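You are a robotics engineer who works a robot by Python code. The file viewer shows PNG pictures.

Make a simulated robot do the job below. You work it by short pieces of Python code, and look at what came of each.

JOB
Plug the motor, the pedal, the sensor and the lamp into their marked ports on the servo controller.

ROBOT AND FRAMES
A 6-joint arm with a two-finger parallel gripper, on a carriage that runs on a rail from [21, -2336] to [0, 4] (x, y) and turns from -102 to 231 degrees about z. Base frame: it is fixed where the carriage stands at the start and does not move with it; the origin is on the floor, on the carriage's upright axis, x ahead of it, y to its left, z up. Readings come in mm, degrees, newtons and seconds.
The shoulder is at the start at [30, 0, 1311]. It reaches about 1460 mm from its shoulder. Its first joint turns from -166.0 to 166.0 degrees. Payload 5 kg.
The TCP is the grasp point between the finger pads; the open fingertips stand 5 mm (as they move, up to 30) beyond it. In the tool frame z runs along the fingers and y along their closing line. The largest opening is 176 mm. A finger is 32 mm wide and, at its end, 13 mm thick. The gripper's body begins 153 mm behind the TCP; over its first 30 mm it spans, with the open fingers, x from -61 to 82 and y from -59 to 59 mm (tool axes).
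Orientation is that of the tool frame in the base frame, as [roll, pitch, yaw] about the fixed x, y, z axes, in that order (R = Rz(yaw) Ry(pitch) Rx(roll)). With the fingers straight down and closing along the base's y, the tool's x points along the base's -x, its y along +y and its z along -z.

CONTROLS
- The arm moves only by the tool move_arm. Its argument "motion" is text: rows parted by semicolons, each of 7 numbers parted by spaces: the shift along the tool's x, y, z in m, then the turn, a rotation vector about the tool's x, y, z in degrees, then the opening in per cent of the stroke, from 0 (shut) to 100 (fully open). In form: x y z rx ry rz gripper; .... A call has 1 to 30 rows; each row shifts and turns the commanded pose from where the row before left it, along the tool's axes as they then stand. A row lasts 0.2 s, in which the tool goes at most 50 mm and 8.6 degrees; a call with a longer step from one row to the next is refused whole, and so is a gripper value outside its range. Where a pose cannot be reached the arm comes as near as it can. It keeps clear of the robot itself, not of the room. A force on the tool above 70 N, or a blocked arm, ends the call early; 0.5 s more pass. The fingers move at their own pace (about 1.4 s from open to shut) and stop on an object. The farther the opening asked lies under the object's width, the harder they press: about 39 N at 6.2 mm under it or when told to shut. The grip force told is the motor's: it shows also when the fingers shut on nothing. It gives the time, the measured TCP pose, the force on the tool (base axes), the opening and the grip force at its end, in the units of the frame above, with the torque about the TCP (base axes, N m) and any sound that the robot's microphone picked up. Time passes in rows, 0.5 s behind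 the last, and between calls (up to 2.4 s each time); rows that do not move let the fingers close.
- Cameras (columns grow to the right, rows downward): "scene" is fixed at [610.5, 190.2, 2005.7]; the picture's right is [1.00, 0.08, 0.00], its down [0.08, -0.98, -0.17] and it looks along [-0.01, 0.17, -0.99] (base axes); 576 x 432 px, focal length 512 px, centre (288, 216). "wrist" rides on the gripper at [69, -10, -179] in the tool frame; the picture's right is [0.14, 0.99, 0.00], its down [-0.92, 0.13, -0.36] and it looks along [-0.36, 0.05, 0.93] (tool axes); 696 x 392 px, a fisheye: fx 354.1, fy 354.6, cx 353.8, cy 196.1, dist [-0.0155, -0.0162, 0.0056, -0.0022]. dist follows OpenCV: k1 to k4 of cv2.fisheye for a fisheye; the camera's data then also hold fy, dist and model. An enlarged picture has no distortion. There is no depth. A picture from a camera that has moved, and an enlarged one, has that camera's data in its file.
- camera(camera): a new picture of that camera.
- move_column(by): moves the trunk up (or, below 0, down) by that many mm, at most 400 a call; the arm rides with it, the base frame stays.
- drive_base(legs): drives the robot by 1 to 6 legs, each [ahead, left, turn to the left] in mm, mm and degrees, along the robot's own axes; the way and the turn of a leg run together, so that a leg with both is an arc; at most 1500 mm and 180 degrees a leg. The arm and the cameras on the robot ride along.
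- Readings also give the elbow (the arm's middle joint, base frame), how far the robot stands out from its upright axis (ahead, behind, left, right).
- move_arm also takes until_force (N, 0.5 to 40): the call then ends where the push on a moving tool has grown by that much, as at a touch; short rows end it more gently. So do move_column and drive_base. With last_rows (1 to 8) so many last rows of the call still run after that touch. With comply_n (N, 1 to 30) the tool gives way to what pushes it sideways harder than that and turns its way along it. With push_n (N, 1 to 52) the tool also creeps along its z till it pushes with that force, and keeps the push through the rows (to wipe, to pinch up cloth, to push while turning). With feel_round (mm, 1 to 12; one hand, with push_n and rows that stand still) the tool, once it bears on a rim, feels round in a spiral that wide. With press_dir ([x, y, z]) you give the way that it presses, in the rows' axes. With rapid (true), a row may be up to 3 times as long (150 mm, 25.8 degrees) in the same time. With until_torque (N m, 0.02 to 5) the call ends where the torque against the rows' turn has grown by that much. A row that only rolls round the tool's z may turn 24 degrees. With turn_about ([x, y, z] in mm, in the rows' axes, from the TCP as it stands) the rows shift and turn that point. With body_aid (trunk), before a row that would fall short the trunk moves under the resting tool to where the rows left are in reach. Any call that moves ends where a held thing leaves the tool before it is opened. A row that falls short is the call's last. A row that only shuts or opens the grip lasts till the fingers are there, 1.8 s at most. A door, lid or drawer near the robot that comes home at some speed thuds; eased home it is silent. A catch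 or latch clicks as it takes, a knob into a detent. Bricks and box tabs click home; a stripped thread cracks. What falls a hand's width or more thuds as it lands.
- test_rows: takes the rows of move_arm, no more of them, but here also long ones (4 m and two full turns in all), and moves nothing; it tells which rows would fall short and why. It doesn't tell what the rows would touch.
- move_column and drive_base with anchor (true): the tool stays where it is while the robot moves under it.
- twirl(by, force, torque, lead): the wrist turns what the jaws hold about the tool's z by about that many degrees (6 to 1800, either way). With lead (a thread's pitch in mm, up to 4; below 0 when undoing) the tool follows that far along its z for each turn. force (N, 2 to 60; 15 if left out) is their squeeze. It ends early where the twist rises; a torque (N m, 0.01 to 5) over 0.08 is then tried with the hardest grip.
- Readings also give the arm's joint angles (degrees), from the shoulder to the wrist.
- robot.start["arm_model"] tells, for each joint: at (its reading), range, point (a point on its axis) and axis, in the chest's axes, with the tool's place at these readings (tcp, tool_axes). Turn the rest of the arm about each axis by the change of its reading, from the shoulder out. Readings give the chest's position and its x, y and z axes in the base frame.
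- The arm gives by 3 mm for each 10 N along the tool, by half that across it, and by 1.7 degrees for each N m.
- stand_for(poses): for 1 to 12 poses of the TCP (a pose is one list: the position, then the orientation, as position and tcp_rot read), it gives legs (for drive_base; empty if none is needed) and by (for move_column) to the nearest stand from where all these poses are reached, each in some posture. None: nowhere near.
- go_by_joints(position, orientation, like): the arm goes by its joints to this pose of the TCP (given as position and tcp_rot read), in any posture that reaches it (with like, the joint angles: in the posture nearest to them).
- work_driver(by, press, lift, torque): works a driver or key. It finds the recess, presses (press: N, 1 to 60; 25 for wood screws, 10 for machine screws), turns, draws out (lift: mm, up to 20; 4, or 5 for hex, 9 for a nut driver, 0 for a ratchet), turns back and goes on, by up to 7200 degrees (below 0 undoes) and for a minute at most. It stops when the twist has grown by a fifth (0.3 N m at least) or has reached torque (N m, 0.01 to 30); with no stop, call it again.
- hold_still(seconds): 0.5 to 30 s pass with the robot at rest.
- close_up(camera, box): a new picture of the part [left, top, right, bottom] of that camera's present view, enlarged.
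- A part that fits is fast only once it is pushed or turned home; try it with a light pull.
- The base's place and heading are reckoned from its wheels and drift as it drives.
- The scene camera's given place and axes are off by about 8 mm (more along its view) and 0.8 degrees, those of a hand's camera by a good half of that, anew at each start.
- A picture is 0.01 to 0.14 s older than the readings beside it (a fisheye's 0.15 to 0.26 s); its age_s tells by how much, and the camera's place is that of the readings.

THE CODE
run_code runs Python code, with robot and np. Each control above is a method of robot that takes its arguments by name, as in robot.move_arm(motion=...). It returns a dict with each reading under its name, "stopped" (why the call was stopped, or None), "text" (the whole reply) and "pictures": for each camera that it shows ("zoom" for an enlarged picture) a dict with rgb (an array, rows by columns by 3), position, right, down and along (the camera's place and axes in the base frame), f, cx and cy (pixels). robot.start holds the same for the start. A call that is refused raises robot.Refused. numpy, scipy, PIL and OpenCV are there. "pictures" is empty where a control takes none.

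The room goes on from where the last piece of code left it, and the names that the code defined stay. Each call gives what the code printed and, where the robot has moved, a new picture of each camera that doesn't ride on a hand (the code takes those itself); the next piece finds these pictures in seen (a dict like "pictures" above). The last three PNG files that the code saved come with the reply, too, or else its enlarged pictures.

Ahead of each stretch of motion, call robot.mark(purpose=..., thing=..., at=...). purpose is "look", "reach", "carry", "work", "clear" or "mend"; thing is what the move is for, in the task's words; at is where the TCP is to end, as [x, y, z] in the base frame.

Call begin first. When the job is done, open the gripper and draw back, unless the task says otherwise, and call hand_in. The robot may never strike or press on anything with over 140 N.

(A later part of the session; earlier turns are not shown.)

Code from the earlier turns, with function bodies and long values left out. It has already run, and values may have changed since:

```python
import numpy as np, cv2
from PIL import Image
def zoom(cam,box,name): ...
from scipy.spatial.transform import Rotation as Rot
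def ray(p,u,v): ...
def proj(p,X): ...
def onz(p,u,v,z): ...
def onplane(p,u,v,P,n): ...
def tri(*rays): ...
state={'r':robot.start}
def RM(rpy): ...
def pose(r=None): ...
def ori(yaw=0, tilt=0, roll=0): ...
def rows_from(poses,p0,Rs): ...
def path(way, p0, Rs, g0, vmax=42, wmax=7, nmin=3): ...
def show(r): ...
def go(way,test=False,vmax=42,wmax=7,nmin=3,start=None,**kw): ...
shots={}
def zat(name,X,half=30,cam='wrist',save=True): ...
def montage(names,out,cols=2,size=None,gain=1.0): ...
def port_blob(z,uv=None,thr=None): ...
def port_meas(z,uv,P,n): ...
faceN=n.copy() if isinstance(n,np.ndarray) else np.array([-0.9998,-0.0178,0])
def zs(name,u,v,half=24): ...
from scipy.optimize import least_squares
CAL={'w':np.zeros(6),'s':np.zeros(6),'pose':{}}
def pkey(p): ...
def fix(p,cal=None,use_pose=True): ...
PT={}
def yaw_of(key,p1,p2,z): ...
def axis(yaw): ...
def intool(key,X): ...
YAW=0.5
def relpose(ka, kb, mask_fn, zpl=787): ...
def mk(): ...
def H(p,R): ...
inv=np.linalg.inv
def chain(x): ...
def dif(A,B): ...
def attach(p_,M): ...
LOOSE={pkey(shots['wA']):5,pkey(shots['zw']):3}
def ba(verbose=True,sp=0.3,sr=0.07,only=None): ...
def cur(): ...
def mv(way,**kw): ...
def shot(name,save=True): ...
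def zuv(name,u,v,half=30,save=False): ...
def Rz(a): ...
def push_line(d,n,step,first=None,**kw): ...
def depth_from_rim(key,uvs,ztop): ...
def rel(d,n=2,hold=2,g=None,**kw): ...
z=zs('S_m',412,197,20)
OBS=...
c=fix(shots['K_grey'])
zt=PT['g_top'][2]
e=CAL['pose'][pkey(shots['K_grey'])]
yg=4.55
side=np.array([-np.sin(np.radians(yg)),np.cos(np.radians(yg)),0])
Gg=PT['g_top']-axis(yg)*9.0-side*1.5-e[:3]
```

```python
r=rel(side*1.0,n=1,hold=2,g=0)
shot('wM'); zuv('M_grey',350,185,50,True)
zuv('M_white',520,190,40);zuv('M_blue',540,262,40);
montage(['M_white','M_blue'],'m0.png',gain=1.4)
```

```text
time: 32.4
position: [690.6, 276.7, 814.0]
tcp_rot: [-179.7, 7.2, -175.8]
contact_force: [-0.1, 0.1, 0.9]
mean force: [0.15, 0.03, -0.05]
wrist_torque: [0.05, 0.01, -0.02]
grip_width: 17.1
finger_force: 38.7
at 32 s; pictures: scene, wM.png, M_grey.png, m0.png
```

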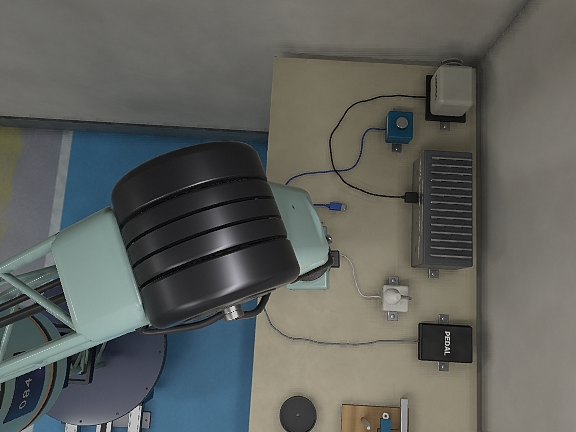

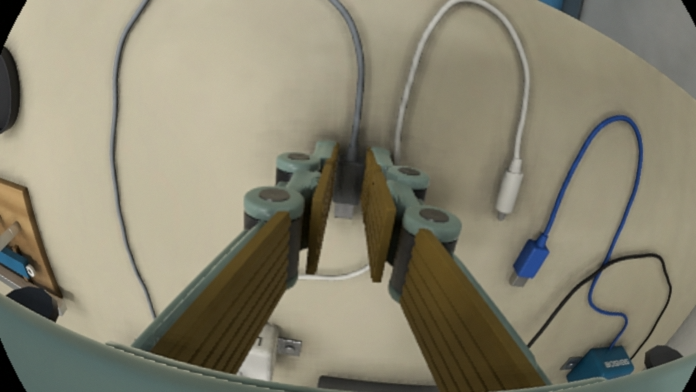

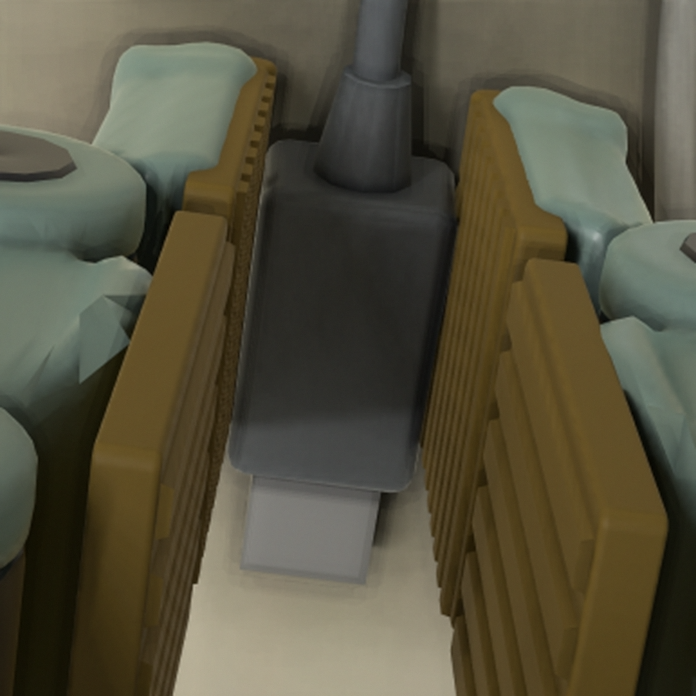

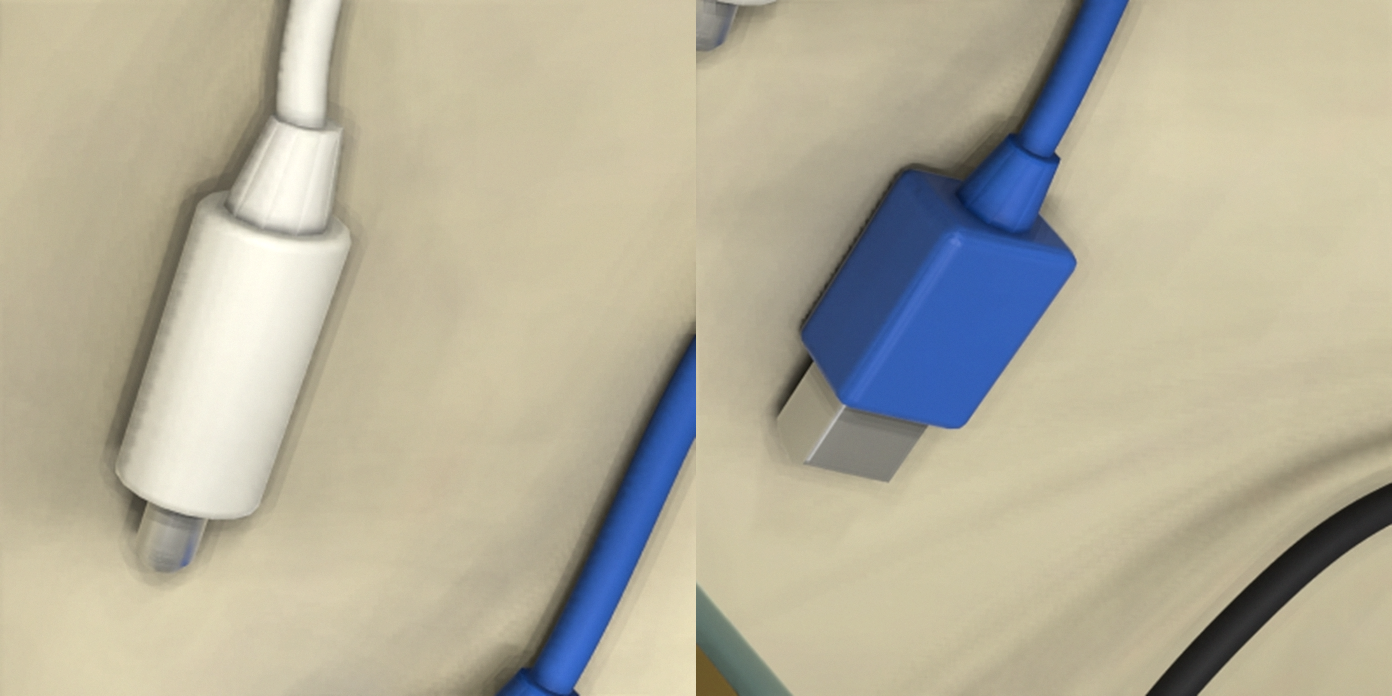

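```python
def rays_all(c,uv):
    K=np.array([[c['f'],0,c['cx']],[0,c['fy'],c['cy']],[0,0,1.]])
    xy=cv2.fisheye.undistortPoints(uv.reshape(-1,1,2).astype(float),K,np.array(c['dist'],float))[:,0]
    return xy[:,:1]*c['right']+xy[:,1:]*c['down']+c['along']
def pose_from_table(ka,kb,m,zpl=783,draw=None):
    ca=fix(shots[ka]); cb=fix(shots[kb],use_pose=False); t=shots[kb]['tcp'][0]
    uu,vv=np.meshgrid(np.arange(696)+.5,np.arange(392)+.5); d=rays_all(cb,np.stack([uu,vv],-1))
    X=cb['position']+d*((zpl-cb['position'][2])/np.minimum(d[:,2],-1e-3))[:,None]
    mp=(proj(ca,X)-.5).reshape(392,696,2).astype(np.float32)
    ga=cv2.cvtColor(shots[ka]['rgb'],cv2.COLOR_RGB2GRAY);gb=cv2.cvtColor(shots[kb]['rgb'],cv2.COLOR_RGB2GRAY)
    wa=cv2.remap(ga,mp[...,0],mp[...,1],cv2.INTER_CUBIC)
    gb=np.clip(gb.astype(float)*wa[m>0].mean()/gb[m>0].mean(),0,255).astype(np.uint8)
    pts=cv2.goodFeaturesToTrack(wa,150,0.01,7,mask=m)
    p2,st,er=cv2.calcOpticalFlowPyrLK(wa,gb,pts,None,winSize=(13,13),maxLevel=1)
    ok=st[:,0]==1; a_=pts[ok,0]+.5;b_=p2[ok,0]+.5
    gx=cv2.Sobel(wa.astype(float),cv2.CV_64F,1,0);gy=cv2.Sobel(wa.astype(float),cv2.CV_64F,0,1); Ws=[]
    for u,v in a_.astype(int):
        sx=gx[max(v-6,0):v+7,max(u-6,0):u+7].ravel();sy=gy[max(v-6,0):v+7,max(u-6,0):u+7].ravel(); Mx=np.array([[sx@sx,sx@sy],[sx@sy,sy@sy]]); w,V=np.linalg.eigh(Mx); Ws.append((V*np.sqrt(w/w.max())).T)
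    Ws=np.array(Ws); d=rays_all(cb,a_); X=cb['position']+d*((zpl-cb['position'][2])/d[:,2])[:,None]
    def res(e):
        c=dict(cb); E=Rot.from_rotvec(e[3:],degrees=True).as_matrix(); c['position']=t+E@(cb['position']-t)+e[:3]
        for k in('right','down','along'): c[k]=E@cb[k]
        return np.concatenate([np.einsum('nij,nj->ni',Ws,(proj(c,X)-b_)/0.2).ravel(),e[3:]/0.5])
    s=least_squares(res,np.zeros(6),loss='cauchy'); sd=np.sqrt(np.diag(inv(s.jac.T@s.jac)))
    return s.x,sd,len(X),np.median(np.abs(s.fun))
m=np.zeros((392,696),np.uint8); m[25:300,100:150]=255; m[20:130,340:540]=255; m[100:240,540:660]=255; m[270:340,580:640]=255; m[335:358,280:305]=255
print(pose_from_table('wK','wM',m))
OBS+=[('M_white','w_boot',(308,121),3),('M_blue','b_boot',(341,145),3),('M_blue','b_top',(259,327),4),('M_blue','b_c-',(108,463),3),('M_blue','b_c+',(192,481),3)]
LOOSE[pkey(shots['M_grey'])]=5
ba(only=['g_top','pedal'])
```

```text
(array([ 0.25,  0.05, -0.24, -0.26,  0.61, -0.37]), array([0.12, 0.07, 0.07, 0.02, 0.05, 0.02]), 125, np.float64(1.3605262540001988))
wrist [-7.87  2.54  1.79 -0.14  0.28 -0.04] [0.62 0.53 1.25 0.13 0.14 0.07]
scene [ 6.52 -0.08  1.26 -0.19 -0.87 -0.54]
pads [ 15.9   88.37   3.33  15.69  89.68 -37.27] cost 32.505519194680886
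g_top [700.24 276.83 793.04] [0.72 0.54 1.44]
pedal [920.94 512.07 828.86] [0.78 0.33 1.28]
[ 150.6  622.2 1075.9] [ 0.08  0.13  0.13  0.06 -0.07  0.04]
[590.1 530.7 940.4] [-2.67 -1.29 -0.99  0.02  0.61 -0.01]
[688.2 558.3 871.3] [-0.51 -0.   -0.31  0.11  0.   -0.12]
[691.2 275.1 813.7] [ 0.17  0.07 -0.91 -0.17  0.27 -0.37]
[691.2 557.2 811.4] [ 0.17  0.07  0.08  0.   -0.   -0.  ]
[691.2 557.2 814.2] [ 0.24  0.05  0.31 -0.01 -0.02  0.05]
[692.5 276.3 858. ] [ 0.15  0.55  0.15  0.13  0.16 -0.07]
[874.3 452.8 855.4] [ 0.03 -0.14 -0.03 -0.16 -0.    0.11]
res ('S_blue', 'b_c+', (373, 196), 2) [ 1.59 -0.44]
at 32 s; pictures: none, as the robot has not moved
```

```python
eM=pose_from_table('wK','wM',m)[0]
def truepose(M,e): return H(M[:3,3]+e[:3],Rot.from_rotvec(e[3:],degrees=True).as_matrix()@M[:3,:3])
TM=truepose(state['M'],eM)
c=fix(shots['M_grey'],{'w':CAL['w'],'s':CAL['s'],'pose':{pkey(shots['M_grey']):eM}})
axz=786.4
sh=np.array([onz(c,*uv,axz+3.7) for uv in [(241,572),(366,585),(251,478),(381,492)]]); print(sh)
tipW=sh[:2].mean(0); tipW[2]=axz
plugG=inv(TM)@H(tipW,Rz(4.2)); print(plugG)
pre=np.array([872.4,511.7,856.0])
robot.mark(purpose='carry',thing="the pedal's plug",at=[float(v) for v in pre])
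p_,R_=cur()
way=[(p_+[10,4,38],ori(4,7.5),0),(np.array([805,335,885]),ori(2,7.3),0),(np.array([852,420,895]),ori(0.5,7.3),0),(np.array([856,505,890]),ori(0.5,7.3),0),(np.array([856,511.7,858]),ori(YAW,7.3),0),(pre,ori(YAW,7.3),0)]
print(mv(way,vmax=28,test=True))
r=mv(way,vmax=28)
shot('wN'); zuv('N_p',345,222,30); montage(['N_p'],'m0.png',cols=1,gain=1.6)
```

```text
[[727.02 271.71 790.1 ]
 [725.83 283.33 790.1 ]
 [716.95 270.75 790.1 ]
 [715.78 282.58 790.1 ]]
[[ -0.99   0.    -0.13 -31.46]
 [  0.     1.    -0.    -0.01]
 [  0.13  -0.    -0.99  31.39]
 [  0.     0.     0.     1.  ]]
every row is in reach
{'time': 34.3, 'position': [732.1, 294.3, 860.8], 'tcp_rot': [-179.9, 6.6, -177.0], 'contact_force': [1.0, 0.2, 0.4], 'wrist_torque': [0.02, 0.05, 0.02], 'grip_width': 0.0, 'finger_force': 28.1, 'stopped': 'stopped in row 6: the held thing left the tool; the commanded pose is now the measured one'}
time: 34.3
position: [732.1, 294.3, 860.8]
tcp_rot: [-179.9, 6.6, -177.0]
contact_force: [1.0, 0.2, 0.4]
wrist_torque: [0.02, 0.05, 0.02]
grip_width: 0.0
finger_force: 28.1
joint angles: [-23.9, 56.2, 0.0, 109.2, -16.7, 8.9, 37.3]
elbow: [545.9, 229.1, 1636.2]
joints allow a turn about the tool's z of: [140.0, -210.0]
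trunk travel left (down, up): [-278.0, 72.0]
robot x, y, heading: [1.1, 0.2, 0.1]
stands out: [775.0, 247.0, 362.0, 2567.0]
chest position: [-0.3, -0.5, 1311.6]
chest axes: [[1.0, -0.0001, -0.0003], [0.0001, 1.0, -0.0002], [0.0003, 0.0002, 1.0]]
stopped in row 6: the held thing left the tool; the commanded pose is now the measured one
at 34 s; pictures: scene, wN.png, m0.png
```

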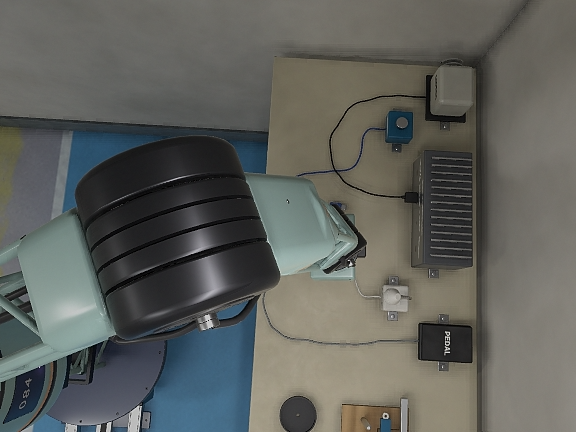

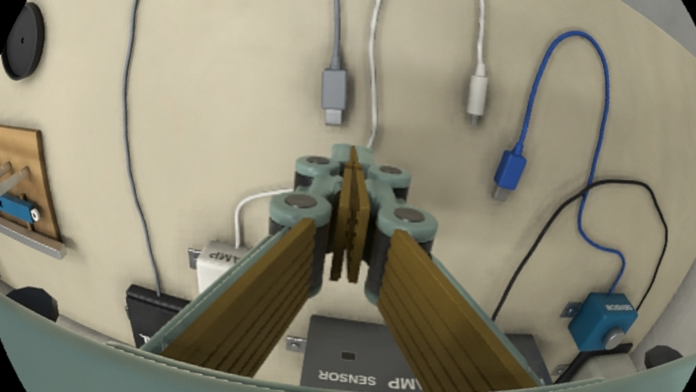

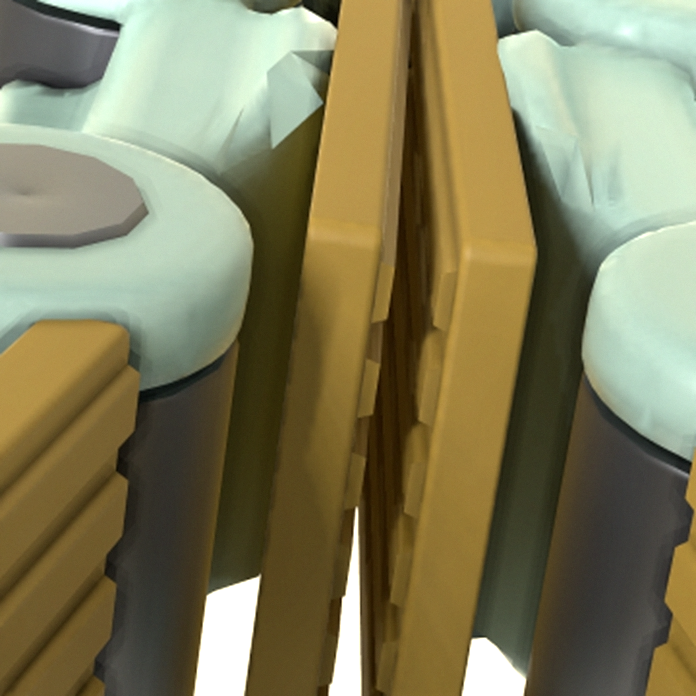

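```python
state['M']=H(*pose()); shot('wN',False)
zuv('N_grey',334,97,40); zuv('N_tips',352,170,40)
montage(['N_grey','N_tips'],'m0.png',gain=1.4)
c=fix(shots['N_grey'])
print(onz(fix(shots['wN']),334,90,793),PT['g_top'])
m=np.zeros((392,696),np.uint8); m[20:290,110:160]=255; m[5:130,460:500]=255; m[20:210,490:615]=255; m[230:300,575:635]=255; m[335:355,283:305]=255
print(pose_from_table('wK','wN',m))
```

```text
[696.37 274.84 793.  ] [700.24 276.83 793.04]
(array([ 6.96,  5.31,  1.16, -0.71,  0.81, -0.09]), array([0.26, 0.14, 0.09, 0.03, 0.06, 0.04]), 121, np.float64(2.3897906940272895))
at 34 s; pictures: m0.png
```

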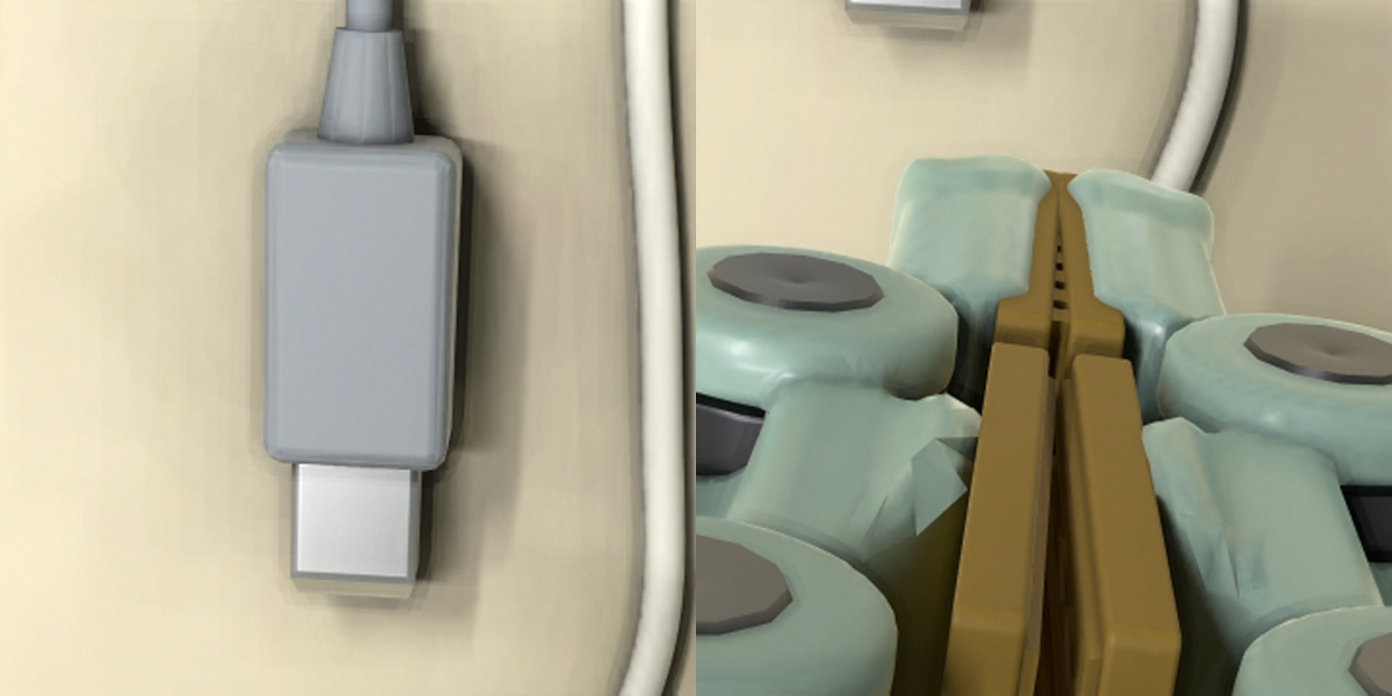

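```python
r=robot.hold_still(seconds=0.5); state['r']=r; show(r); print(r['chest position'])
state['M']=H(*pose()); shot('wN',False); zuv('N_grey',334,97,40); zuv('N_tips',352,170,40)
eN=pose_from_table('wK','wN',m); print(eN)
def toolray(key,uv):
    c=fix(shots[key],use_pose=False); t,R=shots[key]['tcp']; o,d=ray(c,*uv); return R.T@(o-t),R.T@d
def byx(key,uv,x=15.8):
    o,d=toolray(key,uv); return o+d*(x-o[0])/d[0]
for key,uvs in [('A_fl',[(513,134)]),('A_fr',[(222,95)]),('B_black',[(132,197),(582,262)]),('C_black',[(193,159),(543,208)]),('K_grey',[(202,194),(546,242)]),('L_grey',[(228,54),(520,96)]),('E_black',[(240,93),(510,131)]),('M_grey',[(277,63),(474,93)]),('N_tips',[(363,172)])]:
    print(key,[byx(key,uv) for uv in uvs])
# knuckle caps
def resk(x):
    out=[]
    for key,uv,sy,g,dz in [('w0',(127,153),-1,88,0),('w0',(569,211),1,88,0),('N_tips',(100,282),-1,0,x[3]),('N_tips',(636,353),1,0,x[3])]:
        t,R=shots[key]['tcp']; out.append((proj(fix(shots[key],use_pose=False),t+R@np.array([x[0],sy*(g+x[1]),x[2]+dz]))[0]-uv)/(1 if key=='w0' else 6))
    return np.concatenate(out+[[(x[3]-25)/1.5]])
s=least_squares(resk,[18,18,-40,25]); print(s.x,s.fun)
```

```text
{'time': 34.9, 'position': [731.9, 294.6, 861.2], 'tcp_rot': [-179.7, 6.4, -177.0], 'contact_force': [-0.4, -1.1, 1.0], 'wrist_torque': [0.02, -0.03, 0.0], 'grip_width': 0.0, 'finger_force': 27.8, 'stopped': None}
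[-0.8, -0.7, 1311.6]
(array([ 0.74,  0.05, -0.25,  0.1 , -0.26,  0.11]), array([0.24, 0.11, 0.08, 0.03, 0.06, 0.03]), 122, np.float64(1.5259984403653495))
A_fl [array([ 15.8 , -88.64,   3.54])]
A_fr [array([15.8 , 88.27,  3.53])]
B_black [array([ 15.8 , -23.93,  29.57]), array([15.8 , 23.93, 28.26])]
C_black [array([ 15.8 , -21.67,  29.03]), array([15.8 , 21.86, 28.7 ])]
K_grey [array([ 15.8 , -15.2 ,  28.54]), array([15.8 , 14.97, 28.37])]
L_grey [array([ 15.8 , -12.83,  28.86]), array([15.8 , 12.6 , 28.23])]
E_black [array([ 15.8 , -11.83,  28.33]), array([15.8 , 11.69, 28.07])]
M_grey [array([15.8 , -8.55, 28.  ]), array([15.8 ,  8.52, 26.94])]
N_tips [array([15.8 , -0.01, 26.75])]
[ 16.95  17.18 -41.99  23.59] [ 0.73  0.37  0.56  0.84 -0.24 -0.57 -0.19 -0.31 -0.94]
at 35 s; pictures: scene, 124_zoom.png, 125_zoom.png
```

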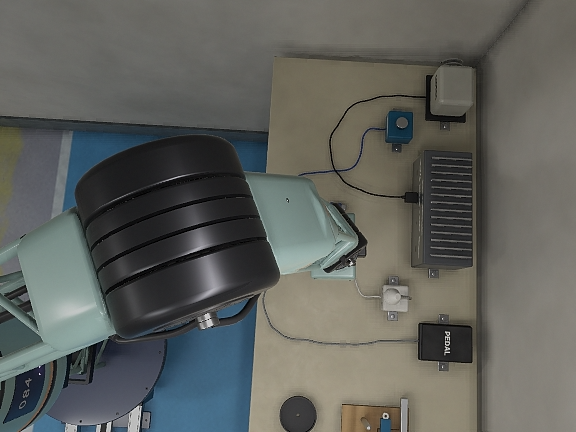

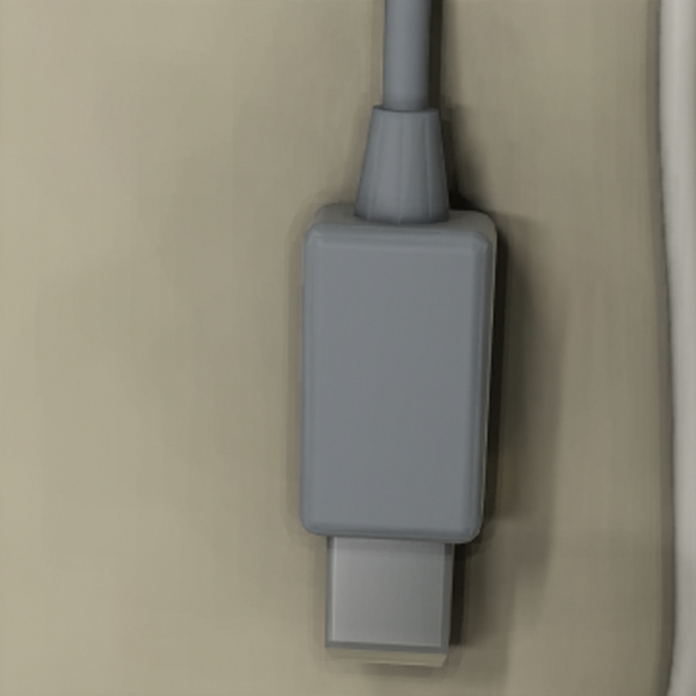

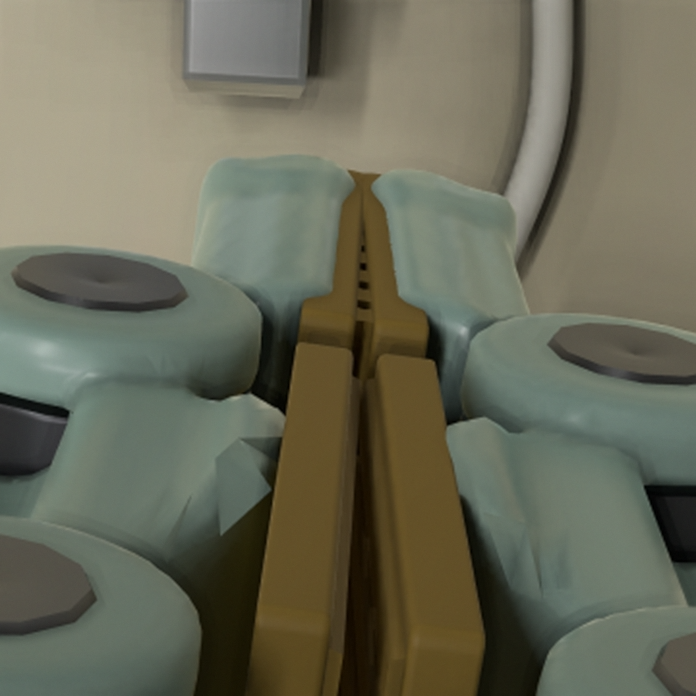

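```python
eN=pose_from_table('wK','wN',m)[0]; CAL['pose'][pkey(shots['wN'])]=eN
c=fix(shots['N_grey']); zt=793.0
top=onz(c,394,382,zt); boot=onz(c,407,108,786.4); print(top,boot)
print(yaw_of('N_grey',(304,240),(301,525),zt-1),yaw_of('N_grey',(494,240),(480,530),zt-1),yaw_of('N_grey',(326,645),(447,651),zt-3),yaw_of('N_grey',(315,225),(480,231),zt-.5),yaw_of('N_grey',(312,535),(470,543),zt-.5))
print('front',onz(c,391,539,zt),'shell',onz(c,386,648,790.1))
print('white cable edge',[onz(c,*uv,782) for uv in [(661,10),(661,150),(668,350),(672,520),(672,650)]])
```

```text
[702.71 279.62 793.  ] [680.53 276.53 786.4 ]
(np.float64(8.391342708552283), np.float64(25.371006251483035)) (np.float64(8.084956468762659), np.float64(25.816314478551707)) (np.float64(98.43744260555295), np.float64(11.560849375099144)) (np.float64(99.21918204085297), np.float64(14.474937805316314)) (np.float64(98.39232854115781), np.float64(14.644455281631318))
front [716.83 281.81 793.  ] shell [728.1  283.13 790.1 ]
white cable edge [array([668.74, 296.96, 782.  ]), array([680.12, 299.52, 782.  ]), array([697.22, 304.03, 782.  ]), array([712.75, 307.94, 782.  ]), array([725.35, 310.79, 782.  ])]
at 35 s; pictures: none, as the robot has not moved
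```

```python
yg=8.4; side=np.array([-np.sin(np.radians(yg)),np.cos(np.radians(yg)),0])
gc=np.array([702.8,279.7,793.])
Gg=gc-axis(yg)*6.5-side*1.8-eN[:3]*[1,1,0]; Gg[2]=830; print(Gg)
robot.mark(purpose='mend',thing="the pedal's plug",at=[float(Gg[0]),float(Gg[1]),810.])
state['g']=13.7
r=mv([(Gg+[2,1,14],ori(yg,4),13.7),(Gg,ori(yg,4),13.7)],vmax=16)
shot('wO',False); zuv('O_grey',350,178,50,True)
m=np.zeros((392,696),np.uint8); m[25:300,90:150]=255; m[20:130,400:540]=255; m[60:260,500:660]=255; m[270:340,580:640]=255
eO=pose_from_table('wK','wO',m); print(eO)
```

```text
[695.9  276.92 830.  ]
{'time': 36.3, 'position': [696.5, 276.1, 828.7], 'tcp_rot': [-179.7, 4.2, -171.4], 'contact_force': [-0.5, 1.0, -0.5], 'wrist_torque': [-0.03, -0.01, -0.01], 'grip_width': 24.0, 'finger_force': 0.0, 'stopped': None}
reading-chain [ 0.6  -0.82 -1.3  -0.27 -0.24  0.18]
(array([ 1.07, -0.91,  2.25, -0.04, -0.34,  0.2 ]), array([0.15, 0.08, 0.09, 0.03, 0.07, 0.03]), 146, np.float64(1.6472663114956134))
at 36 s; pictures: scene, O_grey.png
```

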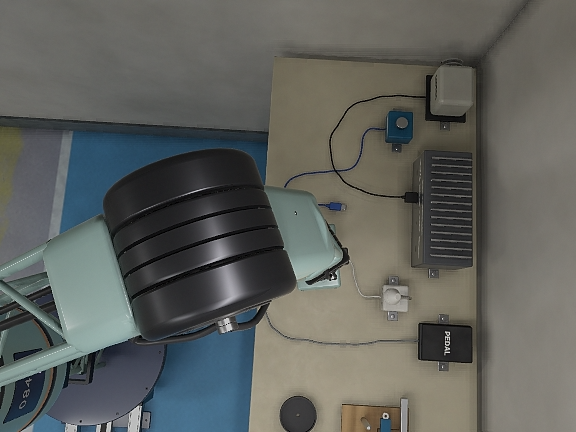

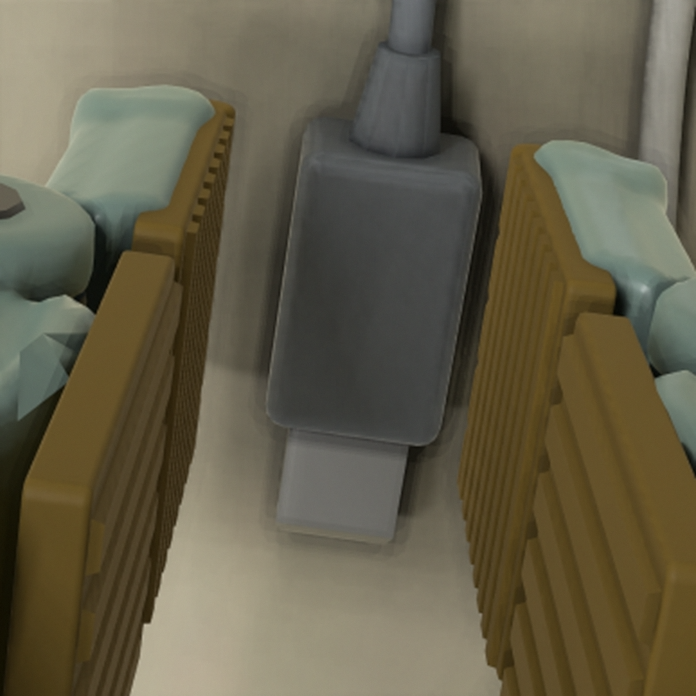

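```python
shot('wO',False); zuv('O_grey',350,178,50,True)
eO=pose_from_table('wK','wO',m); print(eO); CAL['pose'][pkey(shots['wO'])]=eO[0]
print(intool('O_grey',gc))
c=fix(shots['O_grey']); print(proj(c,gc))
```

```text
(array([ 1.08, -0.91,  2.25, -0.04, -0.34,  0.2 ]), array([0.16, 0.09, 0.09, 0.03, 0.07, 0.03]), 146, np.float64(1.8246832317899317))
[-3.33  2.84 39.61]
[[376.56 302.24]]
at 36 s; pictures: O_grey.png
```

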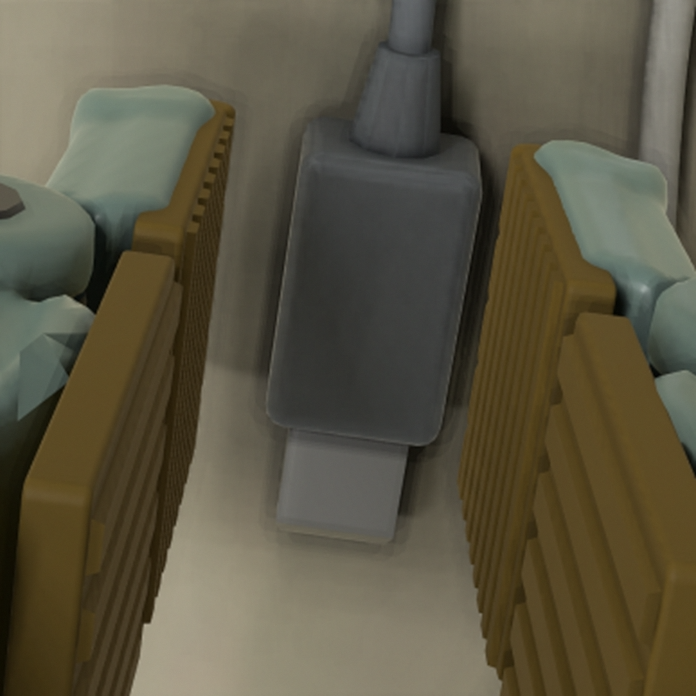

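```python
def sink(steps,first,g,force=2.5):
    p_,R_=cur(); base=p_+np.array(first,float); ps=[(base-[0,0,s],R_,g) for s in np.cumsum(steps)]
    r=robot.move_arm(motion=rows_from(ps,p_,R_),until_force=force); state['r']=r; state['g']=g
    print('\n'.join(l for l in r['text'].split('\n') if not any(l.startswith(w) for w in ['joint','elbow','trunk','robot x','stands','chest axes'])))
    if r['stopped'] is None: state['M']=H(ps[-1][0],R_)
    else: base[2]=r['position'][2]; state['M']=H(base,R_)
    return r
r=sink([3,4,4,3,2,1.5]+[0.9]*10,side*0.9,13.7)
shot('wP',False); zuv('P_grey',350,185,50,True)
eP=pose_from_table('wK','wP',m); print(eP,truepose(state['M'],eP[0])[:3,3])
```

```text
time: 38.9
position: [695.8, 279.2, 809.7]
tcp_rot: [-179.7, 4.1, -171.5]
contact_force: [1.0, 0.4, 0.4]
wrist_torque: [-0.01, -0.01, 0.01]
grip_width: 24.0
finger_force: 0.1
chest position: [-0.7, -0.6, 1311.5]
stopped in row 11: the force on the tool changed by as much as was asked; the commanded pose now lies on the row's line, as far along as the tool got
(array([ 1.21, -0.64,  0.71, -0.05, -0.31,  0.24]), array([0.12, 0.08, 0.09, 0.02, 0.06, 0.03]), 119, np.float64(1.8191509628370313)) [696.98 277.18 810.41]
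at 39 s; pictures: scene, P_grey.png
```

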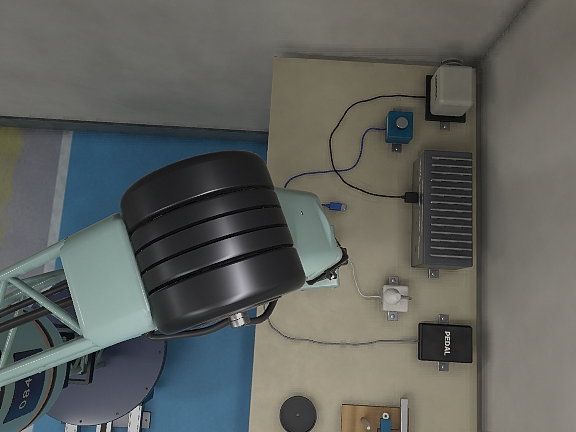

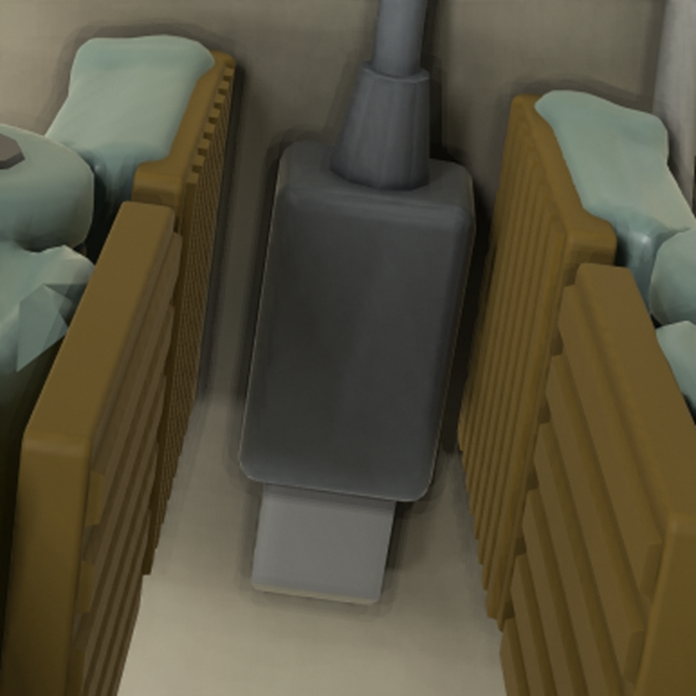

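```python
r=rel(side*0.9+[0,0,0.2],n=1,hold=3,g=0)
shot('wQ',False); zuv('Q_grey',350,185,50,True)
eQ=pose_from_table('wK','wQ',m)[0]; CAL['pose'][pkey(shots['wQ'])]=eQ; TQ=truepose(state['M'],eQ); print(eQ,TQ[:3,3],Rot.from_matrix(TQ[:3,:3]).as_euler('xyz',degrees=True))
```

```text
time: 40.3
position: [695.9, 280.1, 810.9]
tcp_rot: [-179.7, 4.1, -171.5]
contact_force: [0.4, -1.1, -0.1]
mean force: [-0.03, 0.01, 0.18]
wrist_torque: [0.02, -0.01, 0.01]
grip_width: 17.2
finger_force: 38.7
[ 1.09 -0.55  0.49 -0.08 -0.29  0.23] [696.73 278.16 810.39] [-179.88    4.27 -171.36]
at 40 s; pictures: scene, Q_grey.png
```

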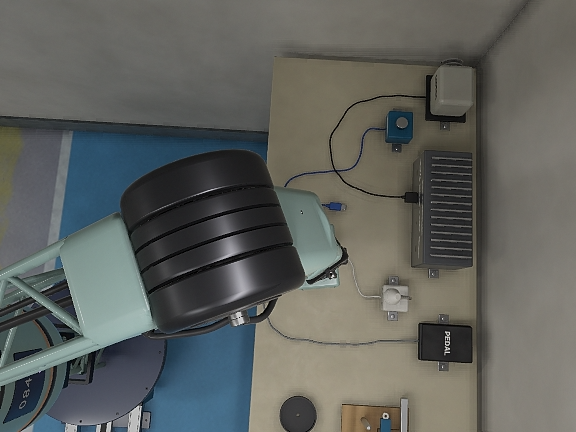

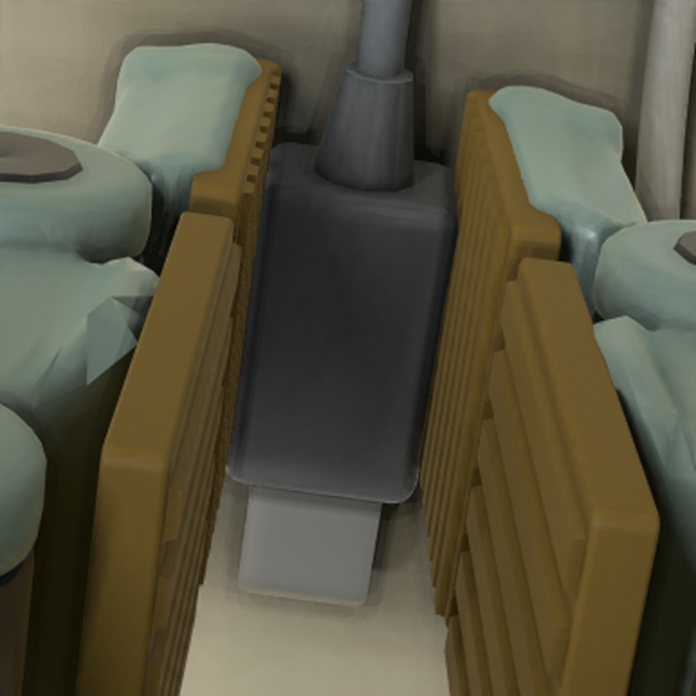

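```python
c=fix(shots['Q_grey'])
sh=np.array([onz(c,*uv,790.1) for uv in [(238,588),(368,601),(249,487),(382,502)]]); print(sh)
tipW=sh[:2].mean(0); tipW[2]=786.4
plugG=inv(TQ)@H(tipW,Rz(8.64)); print(plugG)
state['M']=TQ.copy()
TIL=4.2
pre=np.array([875.0,511.8,852.9])
robot.mark(purpose='carry',thing="the pedal's plug",at=[float(v) for v in pre])
p_,R_=cur()
way=[(p_+[8,3,32],ori(8,TIL),0),(np.array([805,335,880]),ori(4,TIL),0),(np.array([852,420,890]),ori(0.5,TIL),0),(np.array([857,505,885]),ori(0.5,TIL),0),(np.array([858,511.8,855]),ori(YAW,TIL),0),(pre,ori(YAW,TIL),0)]
r=mv(way,vmax=20)
shot('wR'); zuv('R_p',345,222,30); montage(['R_p'],'m0.png',cols=1,gain=1.6)
```

```text
[[730.26 277.16 790.1 ]
 [728.11 288.84 790.1 ]
 [720.07 275.4  790.1 ]
 [718.06 287.15 790.1 ]]
[[ -1.     0.    -0.07 -30.94]
 [  0.     1.    -0.    -0.03]
 [  0.07  -0.    -1.    26.37]
 [  0.     0.     0.     1.  ]]
{'time': 45.2, 'position': [876.2, 512.3, 851.4], 'tcp_rot': [179.6, 4.3, -179.4], 'contact_force': [-0.1, 0.0, -0.9], 'wrist_torque': [0.01, -0.01, -0.02], 'grip_width': 17.2, 'finger_force': 38.8, 'stopped': None}
reading-chain [ 1.2   0.5  -1.5   0.4  -0.1   0.13]
at 45 s; pictures: scene, wR.png, m0.png
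```

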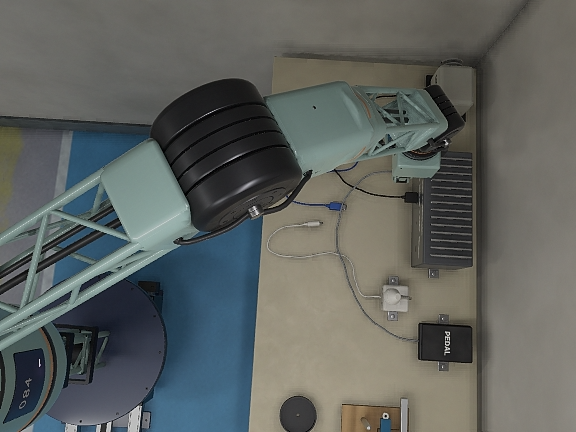

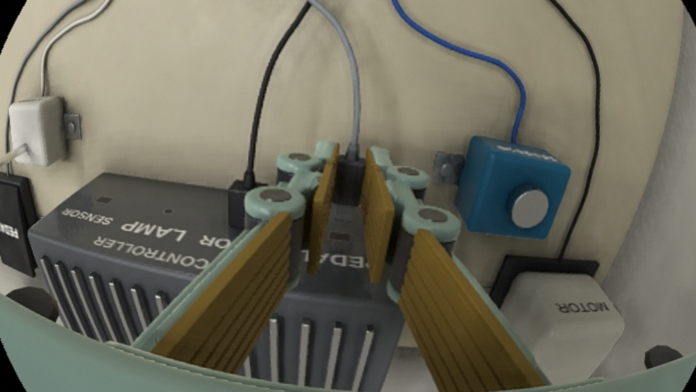

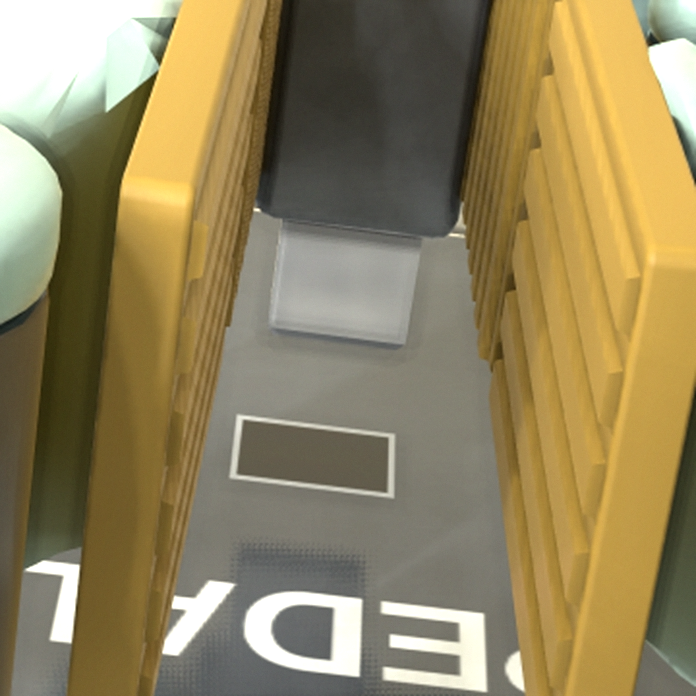

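```python
zuv('R_ps',131,200,24);zuv('R_pl',168,212,24);zuv('R_tab',449,168,24);zuv('R_grey',350,185,50);zuv('R_p',345,222,30)
montage(['R_ps','R_pl','R_tab','R_grey'],'m0.png',gain=1.5)
z=zs('S_b2',338,207,30); Image.fromarray(np.clip(z['rgb']*1.5,0,255).astype(np.uint8)).save('m1.png')
```

```text
at 45 s; pictures: m0.png, m1.png
```

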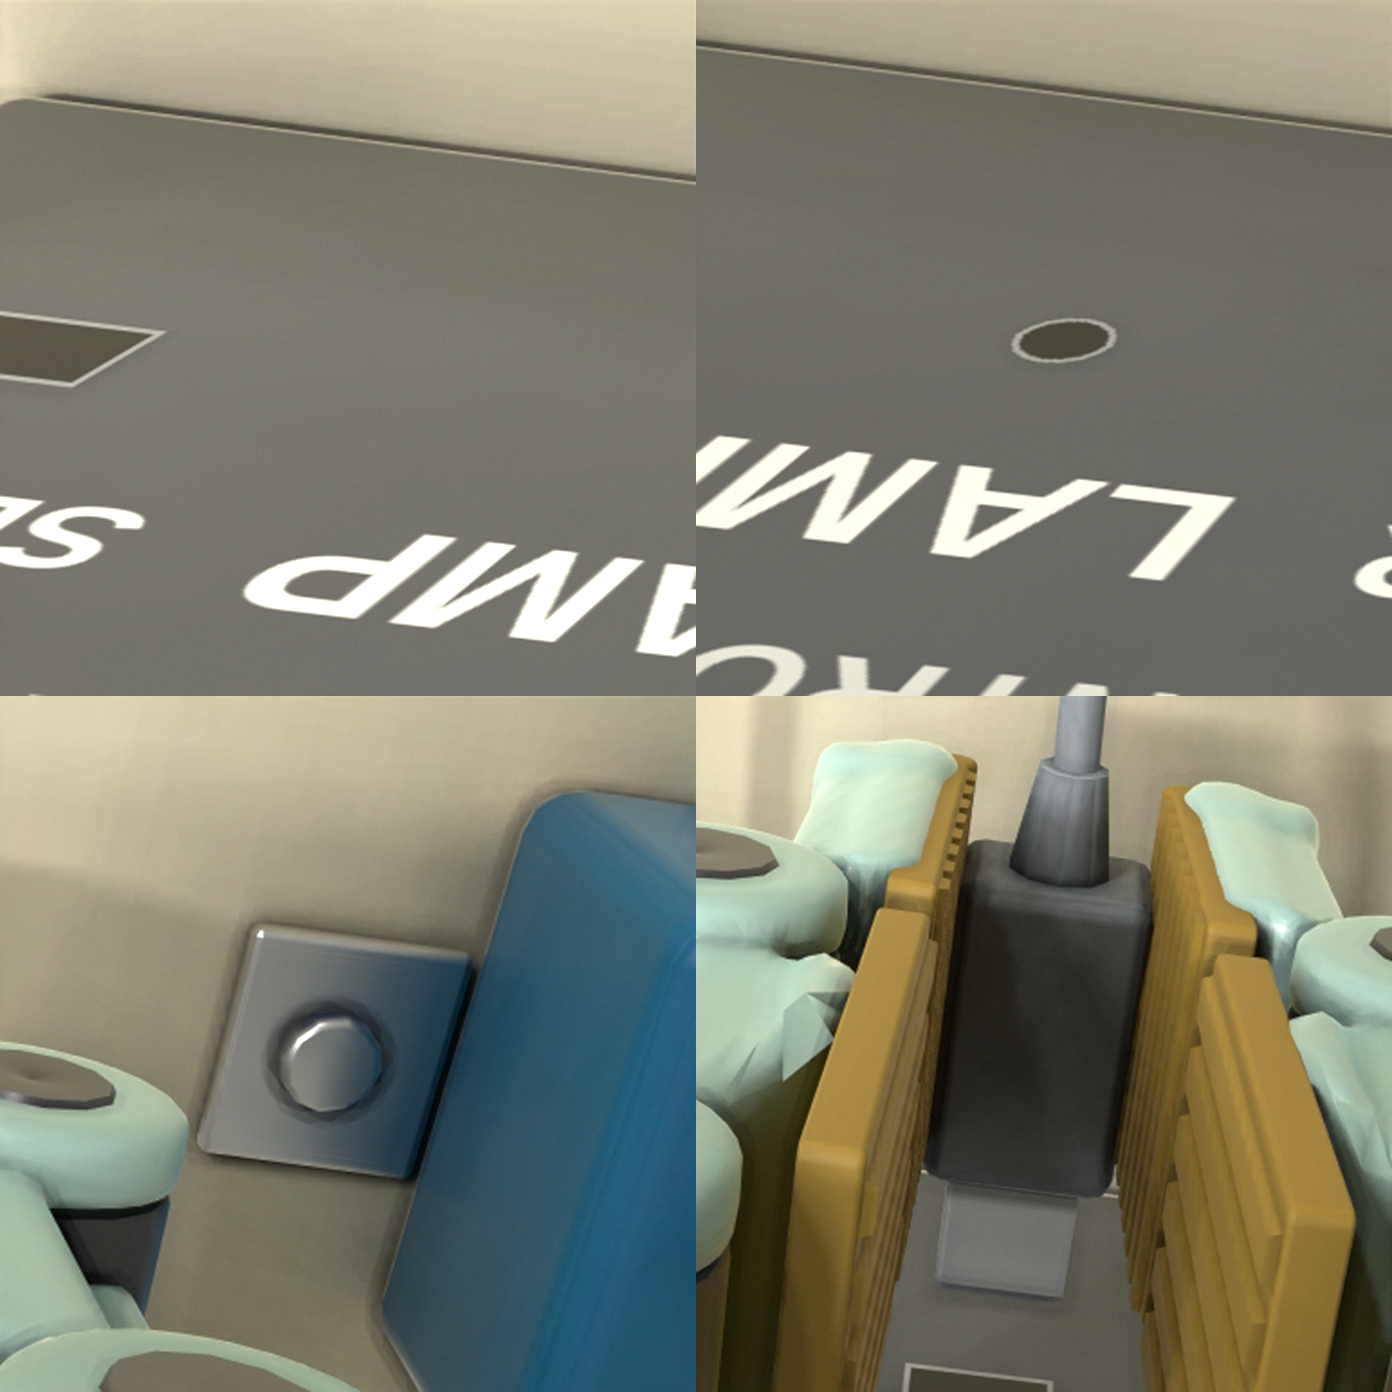

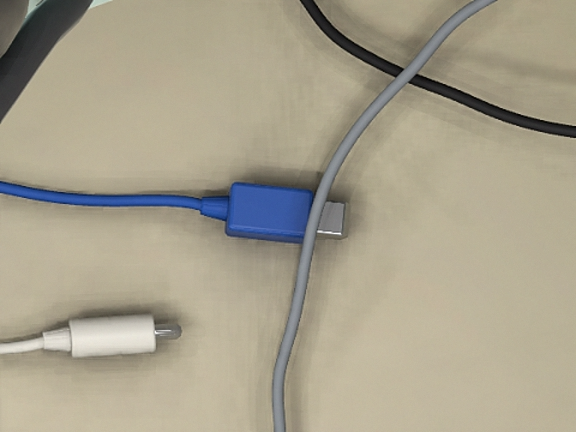

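```python
zuv('R_ps',111,199,24)
for nm,key,uv in [('pedal','R_p',(312,456)),('lamp','R_pl',(368,340)),('sensor','R_ps',(350,348))]:
    c,X=port_meas(shots[key],uv,PT[nm],faceN); print(c,np.ptp(X,axis=0)); OBS.append((key,nm,c,0.7))
OBS.append(('R_tab','screw',(333,369),3))
LOOSE[pkey(shots['R_p'])]=5; LOOSE[pkey(shots['F_p'])]=2.5
keep=dict(CAL['pose'])
ba(only=['pedal','lamp','sensor','motor','g_top','g_boot','k_boot'])
eR=CAL['pose'][pkey(shots['R_p'])]; TR=truepose(state['M'],eR); PG=TR@plugG
print('tip',PG[:3,3],Rot.from_matrix(PG[:3,:3]).as_euler('xyz',degrees=True))
c=fix(shots['R_p'])
print(np.array([onz(c,*uv,PG[2,3]+3.7) for uv in [(270,328),(406,344),(281,220),(421,237)]]))
print(np.array([onplane(c,*uv,PT['pedal'],faceN) for uv in [(237,415),(230,477),(396,433),(395,498)]]))
```

```text
(np.float64(314.0482303090728), np.float64(456.38771186440675)) [ 0.25 13.77  9.47]
(np.float64(368.2861362741237), np.float64(340.5133910988578)) [0.13 7.14 6.93]
(np.float64(280.28891257995735), np.float64(357.41215351812366)) [ 0.25 14.11  9.66]
wrist [-7.82  2.54  1.59 -0.15  0.28 -0.02] [0.67 0.54 1.28 0.13 0.16 0.08]
scene [ 6.8   0.49  2.67 -0.24 -0.85 -0.53]
pads [ 15.91  88.43   3.26  15.7   89.75 -37.36] cost 29.073598890652853
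g_boot [677.68 274.79 786.7 ] [0.76 0.64 1.43]
g_top [700.29 276.51 793.12] [0.78 0.63 1.45]
k_boot [678.18 555.24 787.3 ] [0.61 0.32 0.92]
lamp [922.22 391.48 829.33] [0.9  0.5  1.36]
motor [921.67 451.75 829.15] [0.89 0.44 1.35]
pedal [921.15 512.02 828.94] [0.88 0.41 1.33]
sensor [922.83 331.18 829.49] [0.93 0.58 1.4 ]
[ 150.6  622.2 1075.9] [ 0.06  0.14  0.11  0.06 -0.06  0.04]
[590.1 530.7 940.4] [-2.78 -1.24 -0.98 -0.04  0.59  0.01]
[688.2 558.3 871.3] [-0.52 -0.01 -0.29  0.06 -0.01 -0.09]
[691.2 275.1 813.7] [ 0.2  -0.17 -0.98 -0.18  0.25 -0.36]
[691.2 557.2 811.4] [ 0.17  0.03  0.08  0.   -0.   -0.  ]
[691.2 557.2 814.2] [ 0.26  0.    0.33 -0.03 -0.02  0.07]
[692.5 276.3 858. ] [ 0.13  0.3   0.35  0.06  0.14 -0.05]
[874.3 452.8 855.4] [ 0.13 -0.15 -0.05 -0.34 -0.02  0.17]
[875.  511.8 852.9] [ 0.15  0.06 -1.81  0.13  0.03  0.18]
res ('S_blue', 'b_c+', (373, 196), 2) [ 1.62 -0.43]
tip [907.92 512.27 827.04] [0.25 0.1  0.7 ]
[[908.01 506.53 830.74]
 [907.78 518.15 830.74]
 [897.72 506.12 830.74]
 [897.5  517.86 830.74]]
[[921.28 504.86 823.54]
 [921.28 504.94 833.83]
 [921.03 519.19 823.41]
 [921.03 519.22 834.11]]
at 45 s; pictures: 151_zoom.png
```

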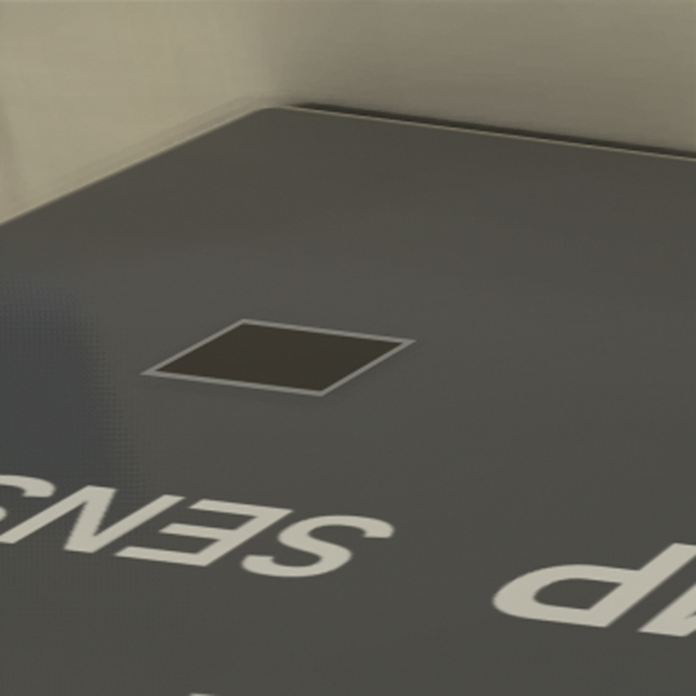

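```python
for k,v in keep.items(): CAL['pose'].setdefault(k,v)
state['M']=TR.copy(); p_,R_=cur()
tip=np.array([907.9,512.33,827.3]); tip2=np.array([918.0,512.0,828.95]); dR=Rz(-0.5)
tgt=tip2+dR@(p_-tip)
robot.mark(purpose='carry',thing="the pedal's plug",at=[float(v) for v in tgt])
r=mv([(tgt,dR@R_,0)],vmax=5)
def port_pose(tag,items):
    # items: (port name, rough uv in zoom or None); fits the hand's pose to the free ports and the screw
    shot('w'+tag,False); ob=[]
    for nm in items:
        u,v=proj(fix(shots['w'+tag],use_pose=False),PT[nm])[0]; z=zuv(tag+'_'+nm,u,v,24)
        uv=proj(fix(z,use_pose=False),PT[nm])[0]; c,X=port_meas(z,uv,PT[nm],faceN); ob.append((z,nm,np.array(c))); print(nm,c,np.ptp(X,axis=0))
    return ob
ob=port_pose('S',['lamp','sensor'])
zuv('S_p',345,212,30); montage(['S_p'],'m0.png',cols=1,gain=1.6)
```

```text
{'time': 46.4, 'position': [886.0, 512.6, 854.8], 'tcp_rot': [179.6, 3.9, -179.9], 'contact_force': [0.8, -0.1, 0.1], 'wrist_torque': [0.02, 0.02, 0.03], 'grip_width': 16.8, 'finger_force': 38.5, 'stopped': None}
reading-chain [ 0.76  0.79  2.06  0.27  0.27 -0.06]
lamp (np.float64(346.96680761099367), np.float64(347.0661733615222)) [0.13 7.11 6.84]
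sensor (np.float64(361.74153318077805), np.float64(353.63180778032034)) [ 0.25 14.05  9.51]
at 46 s; pictures: scene, m0.png
```

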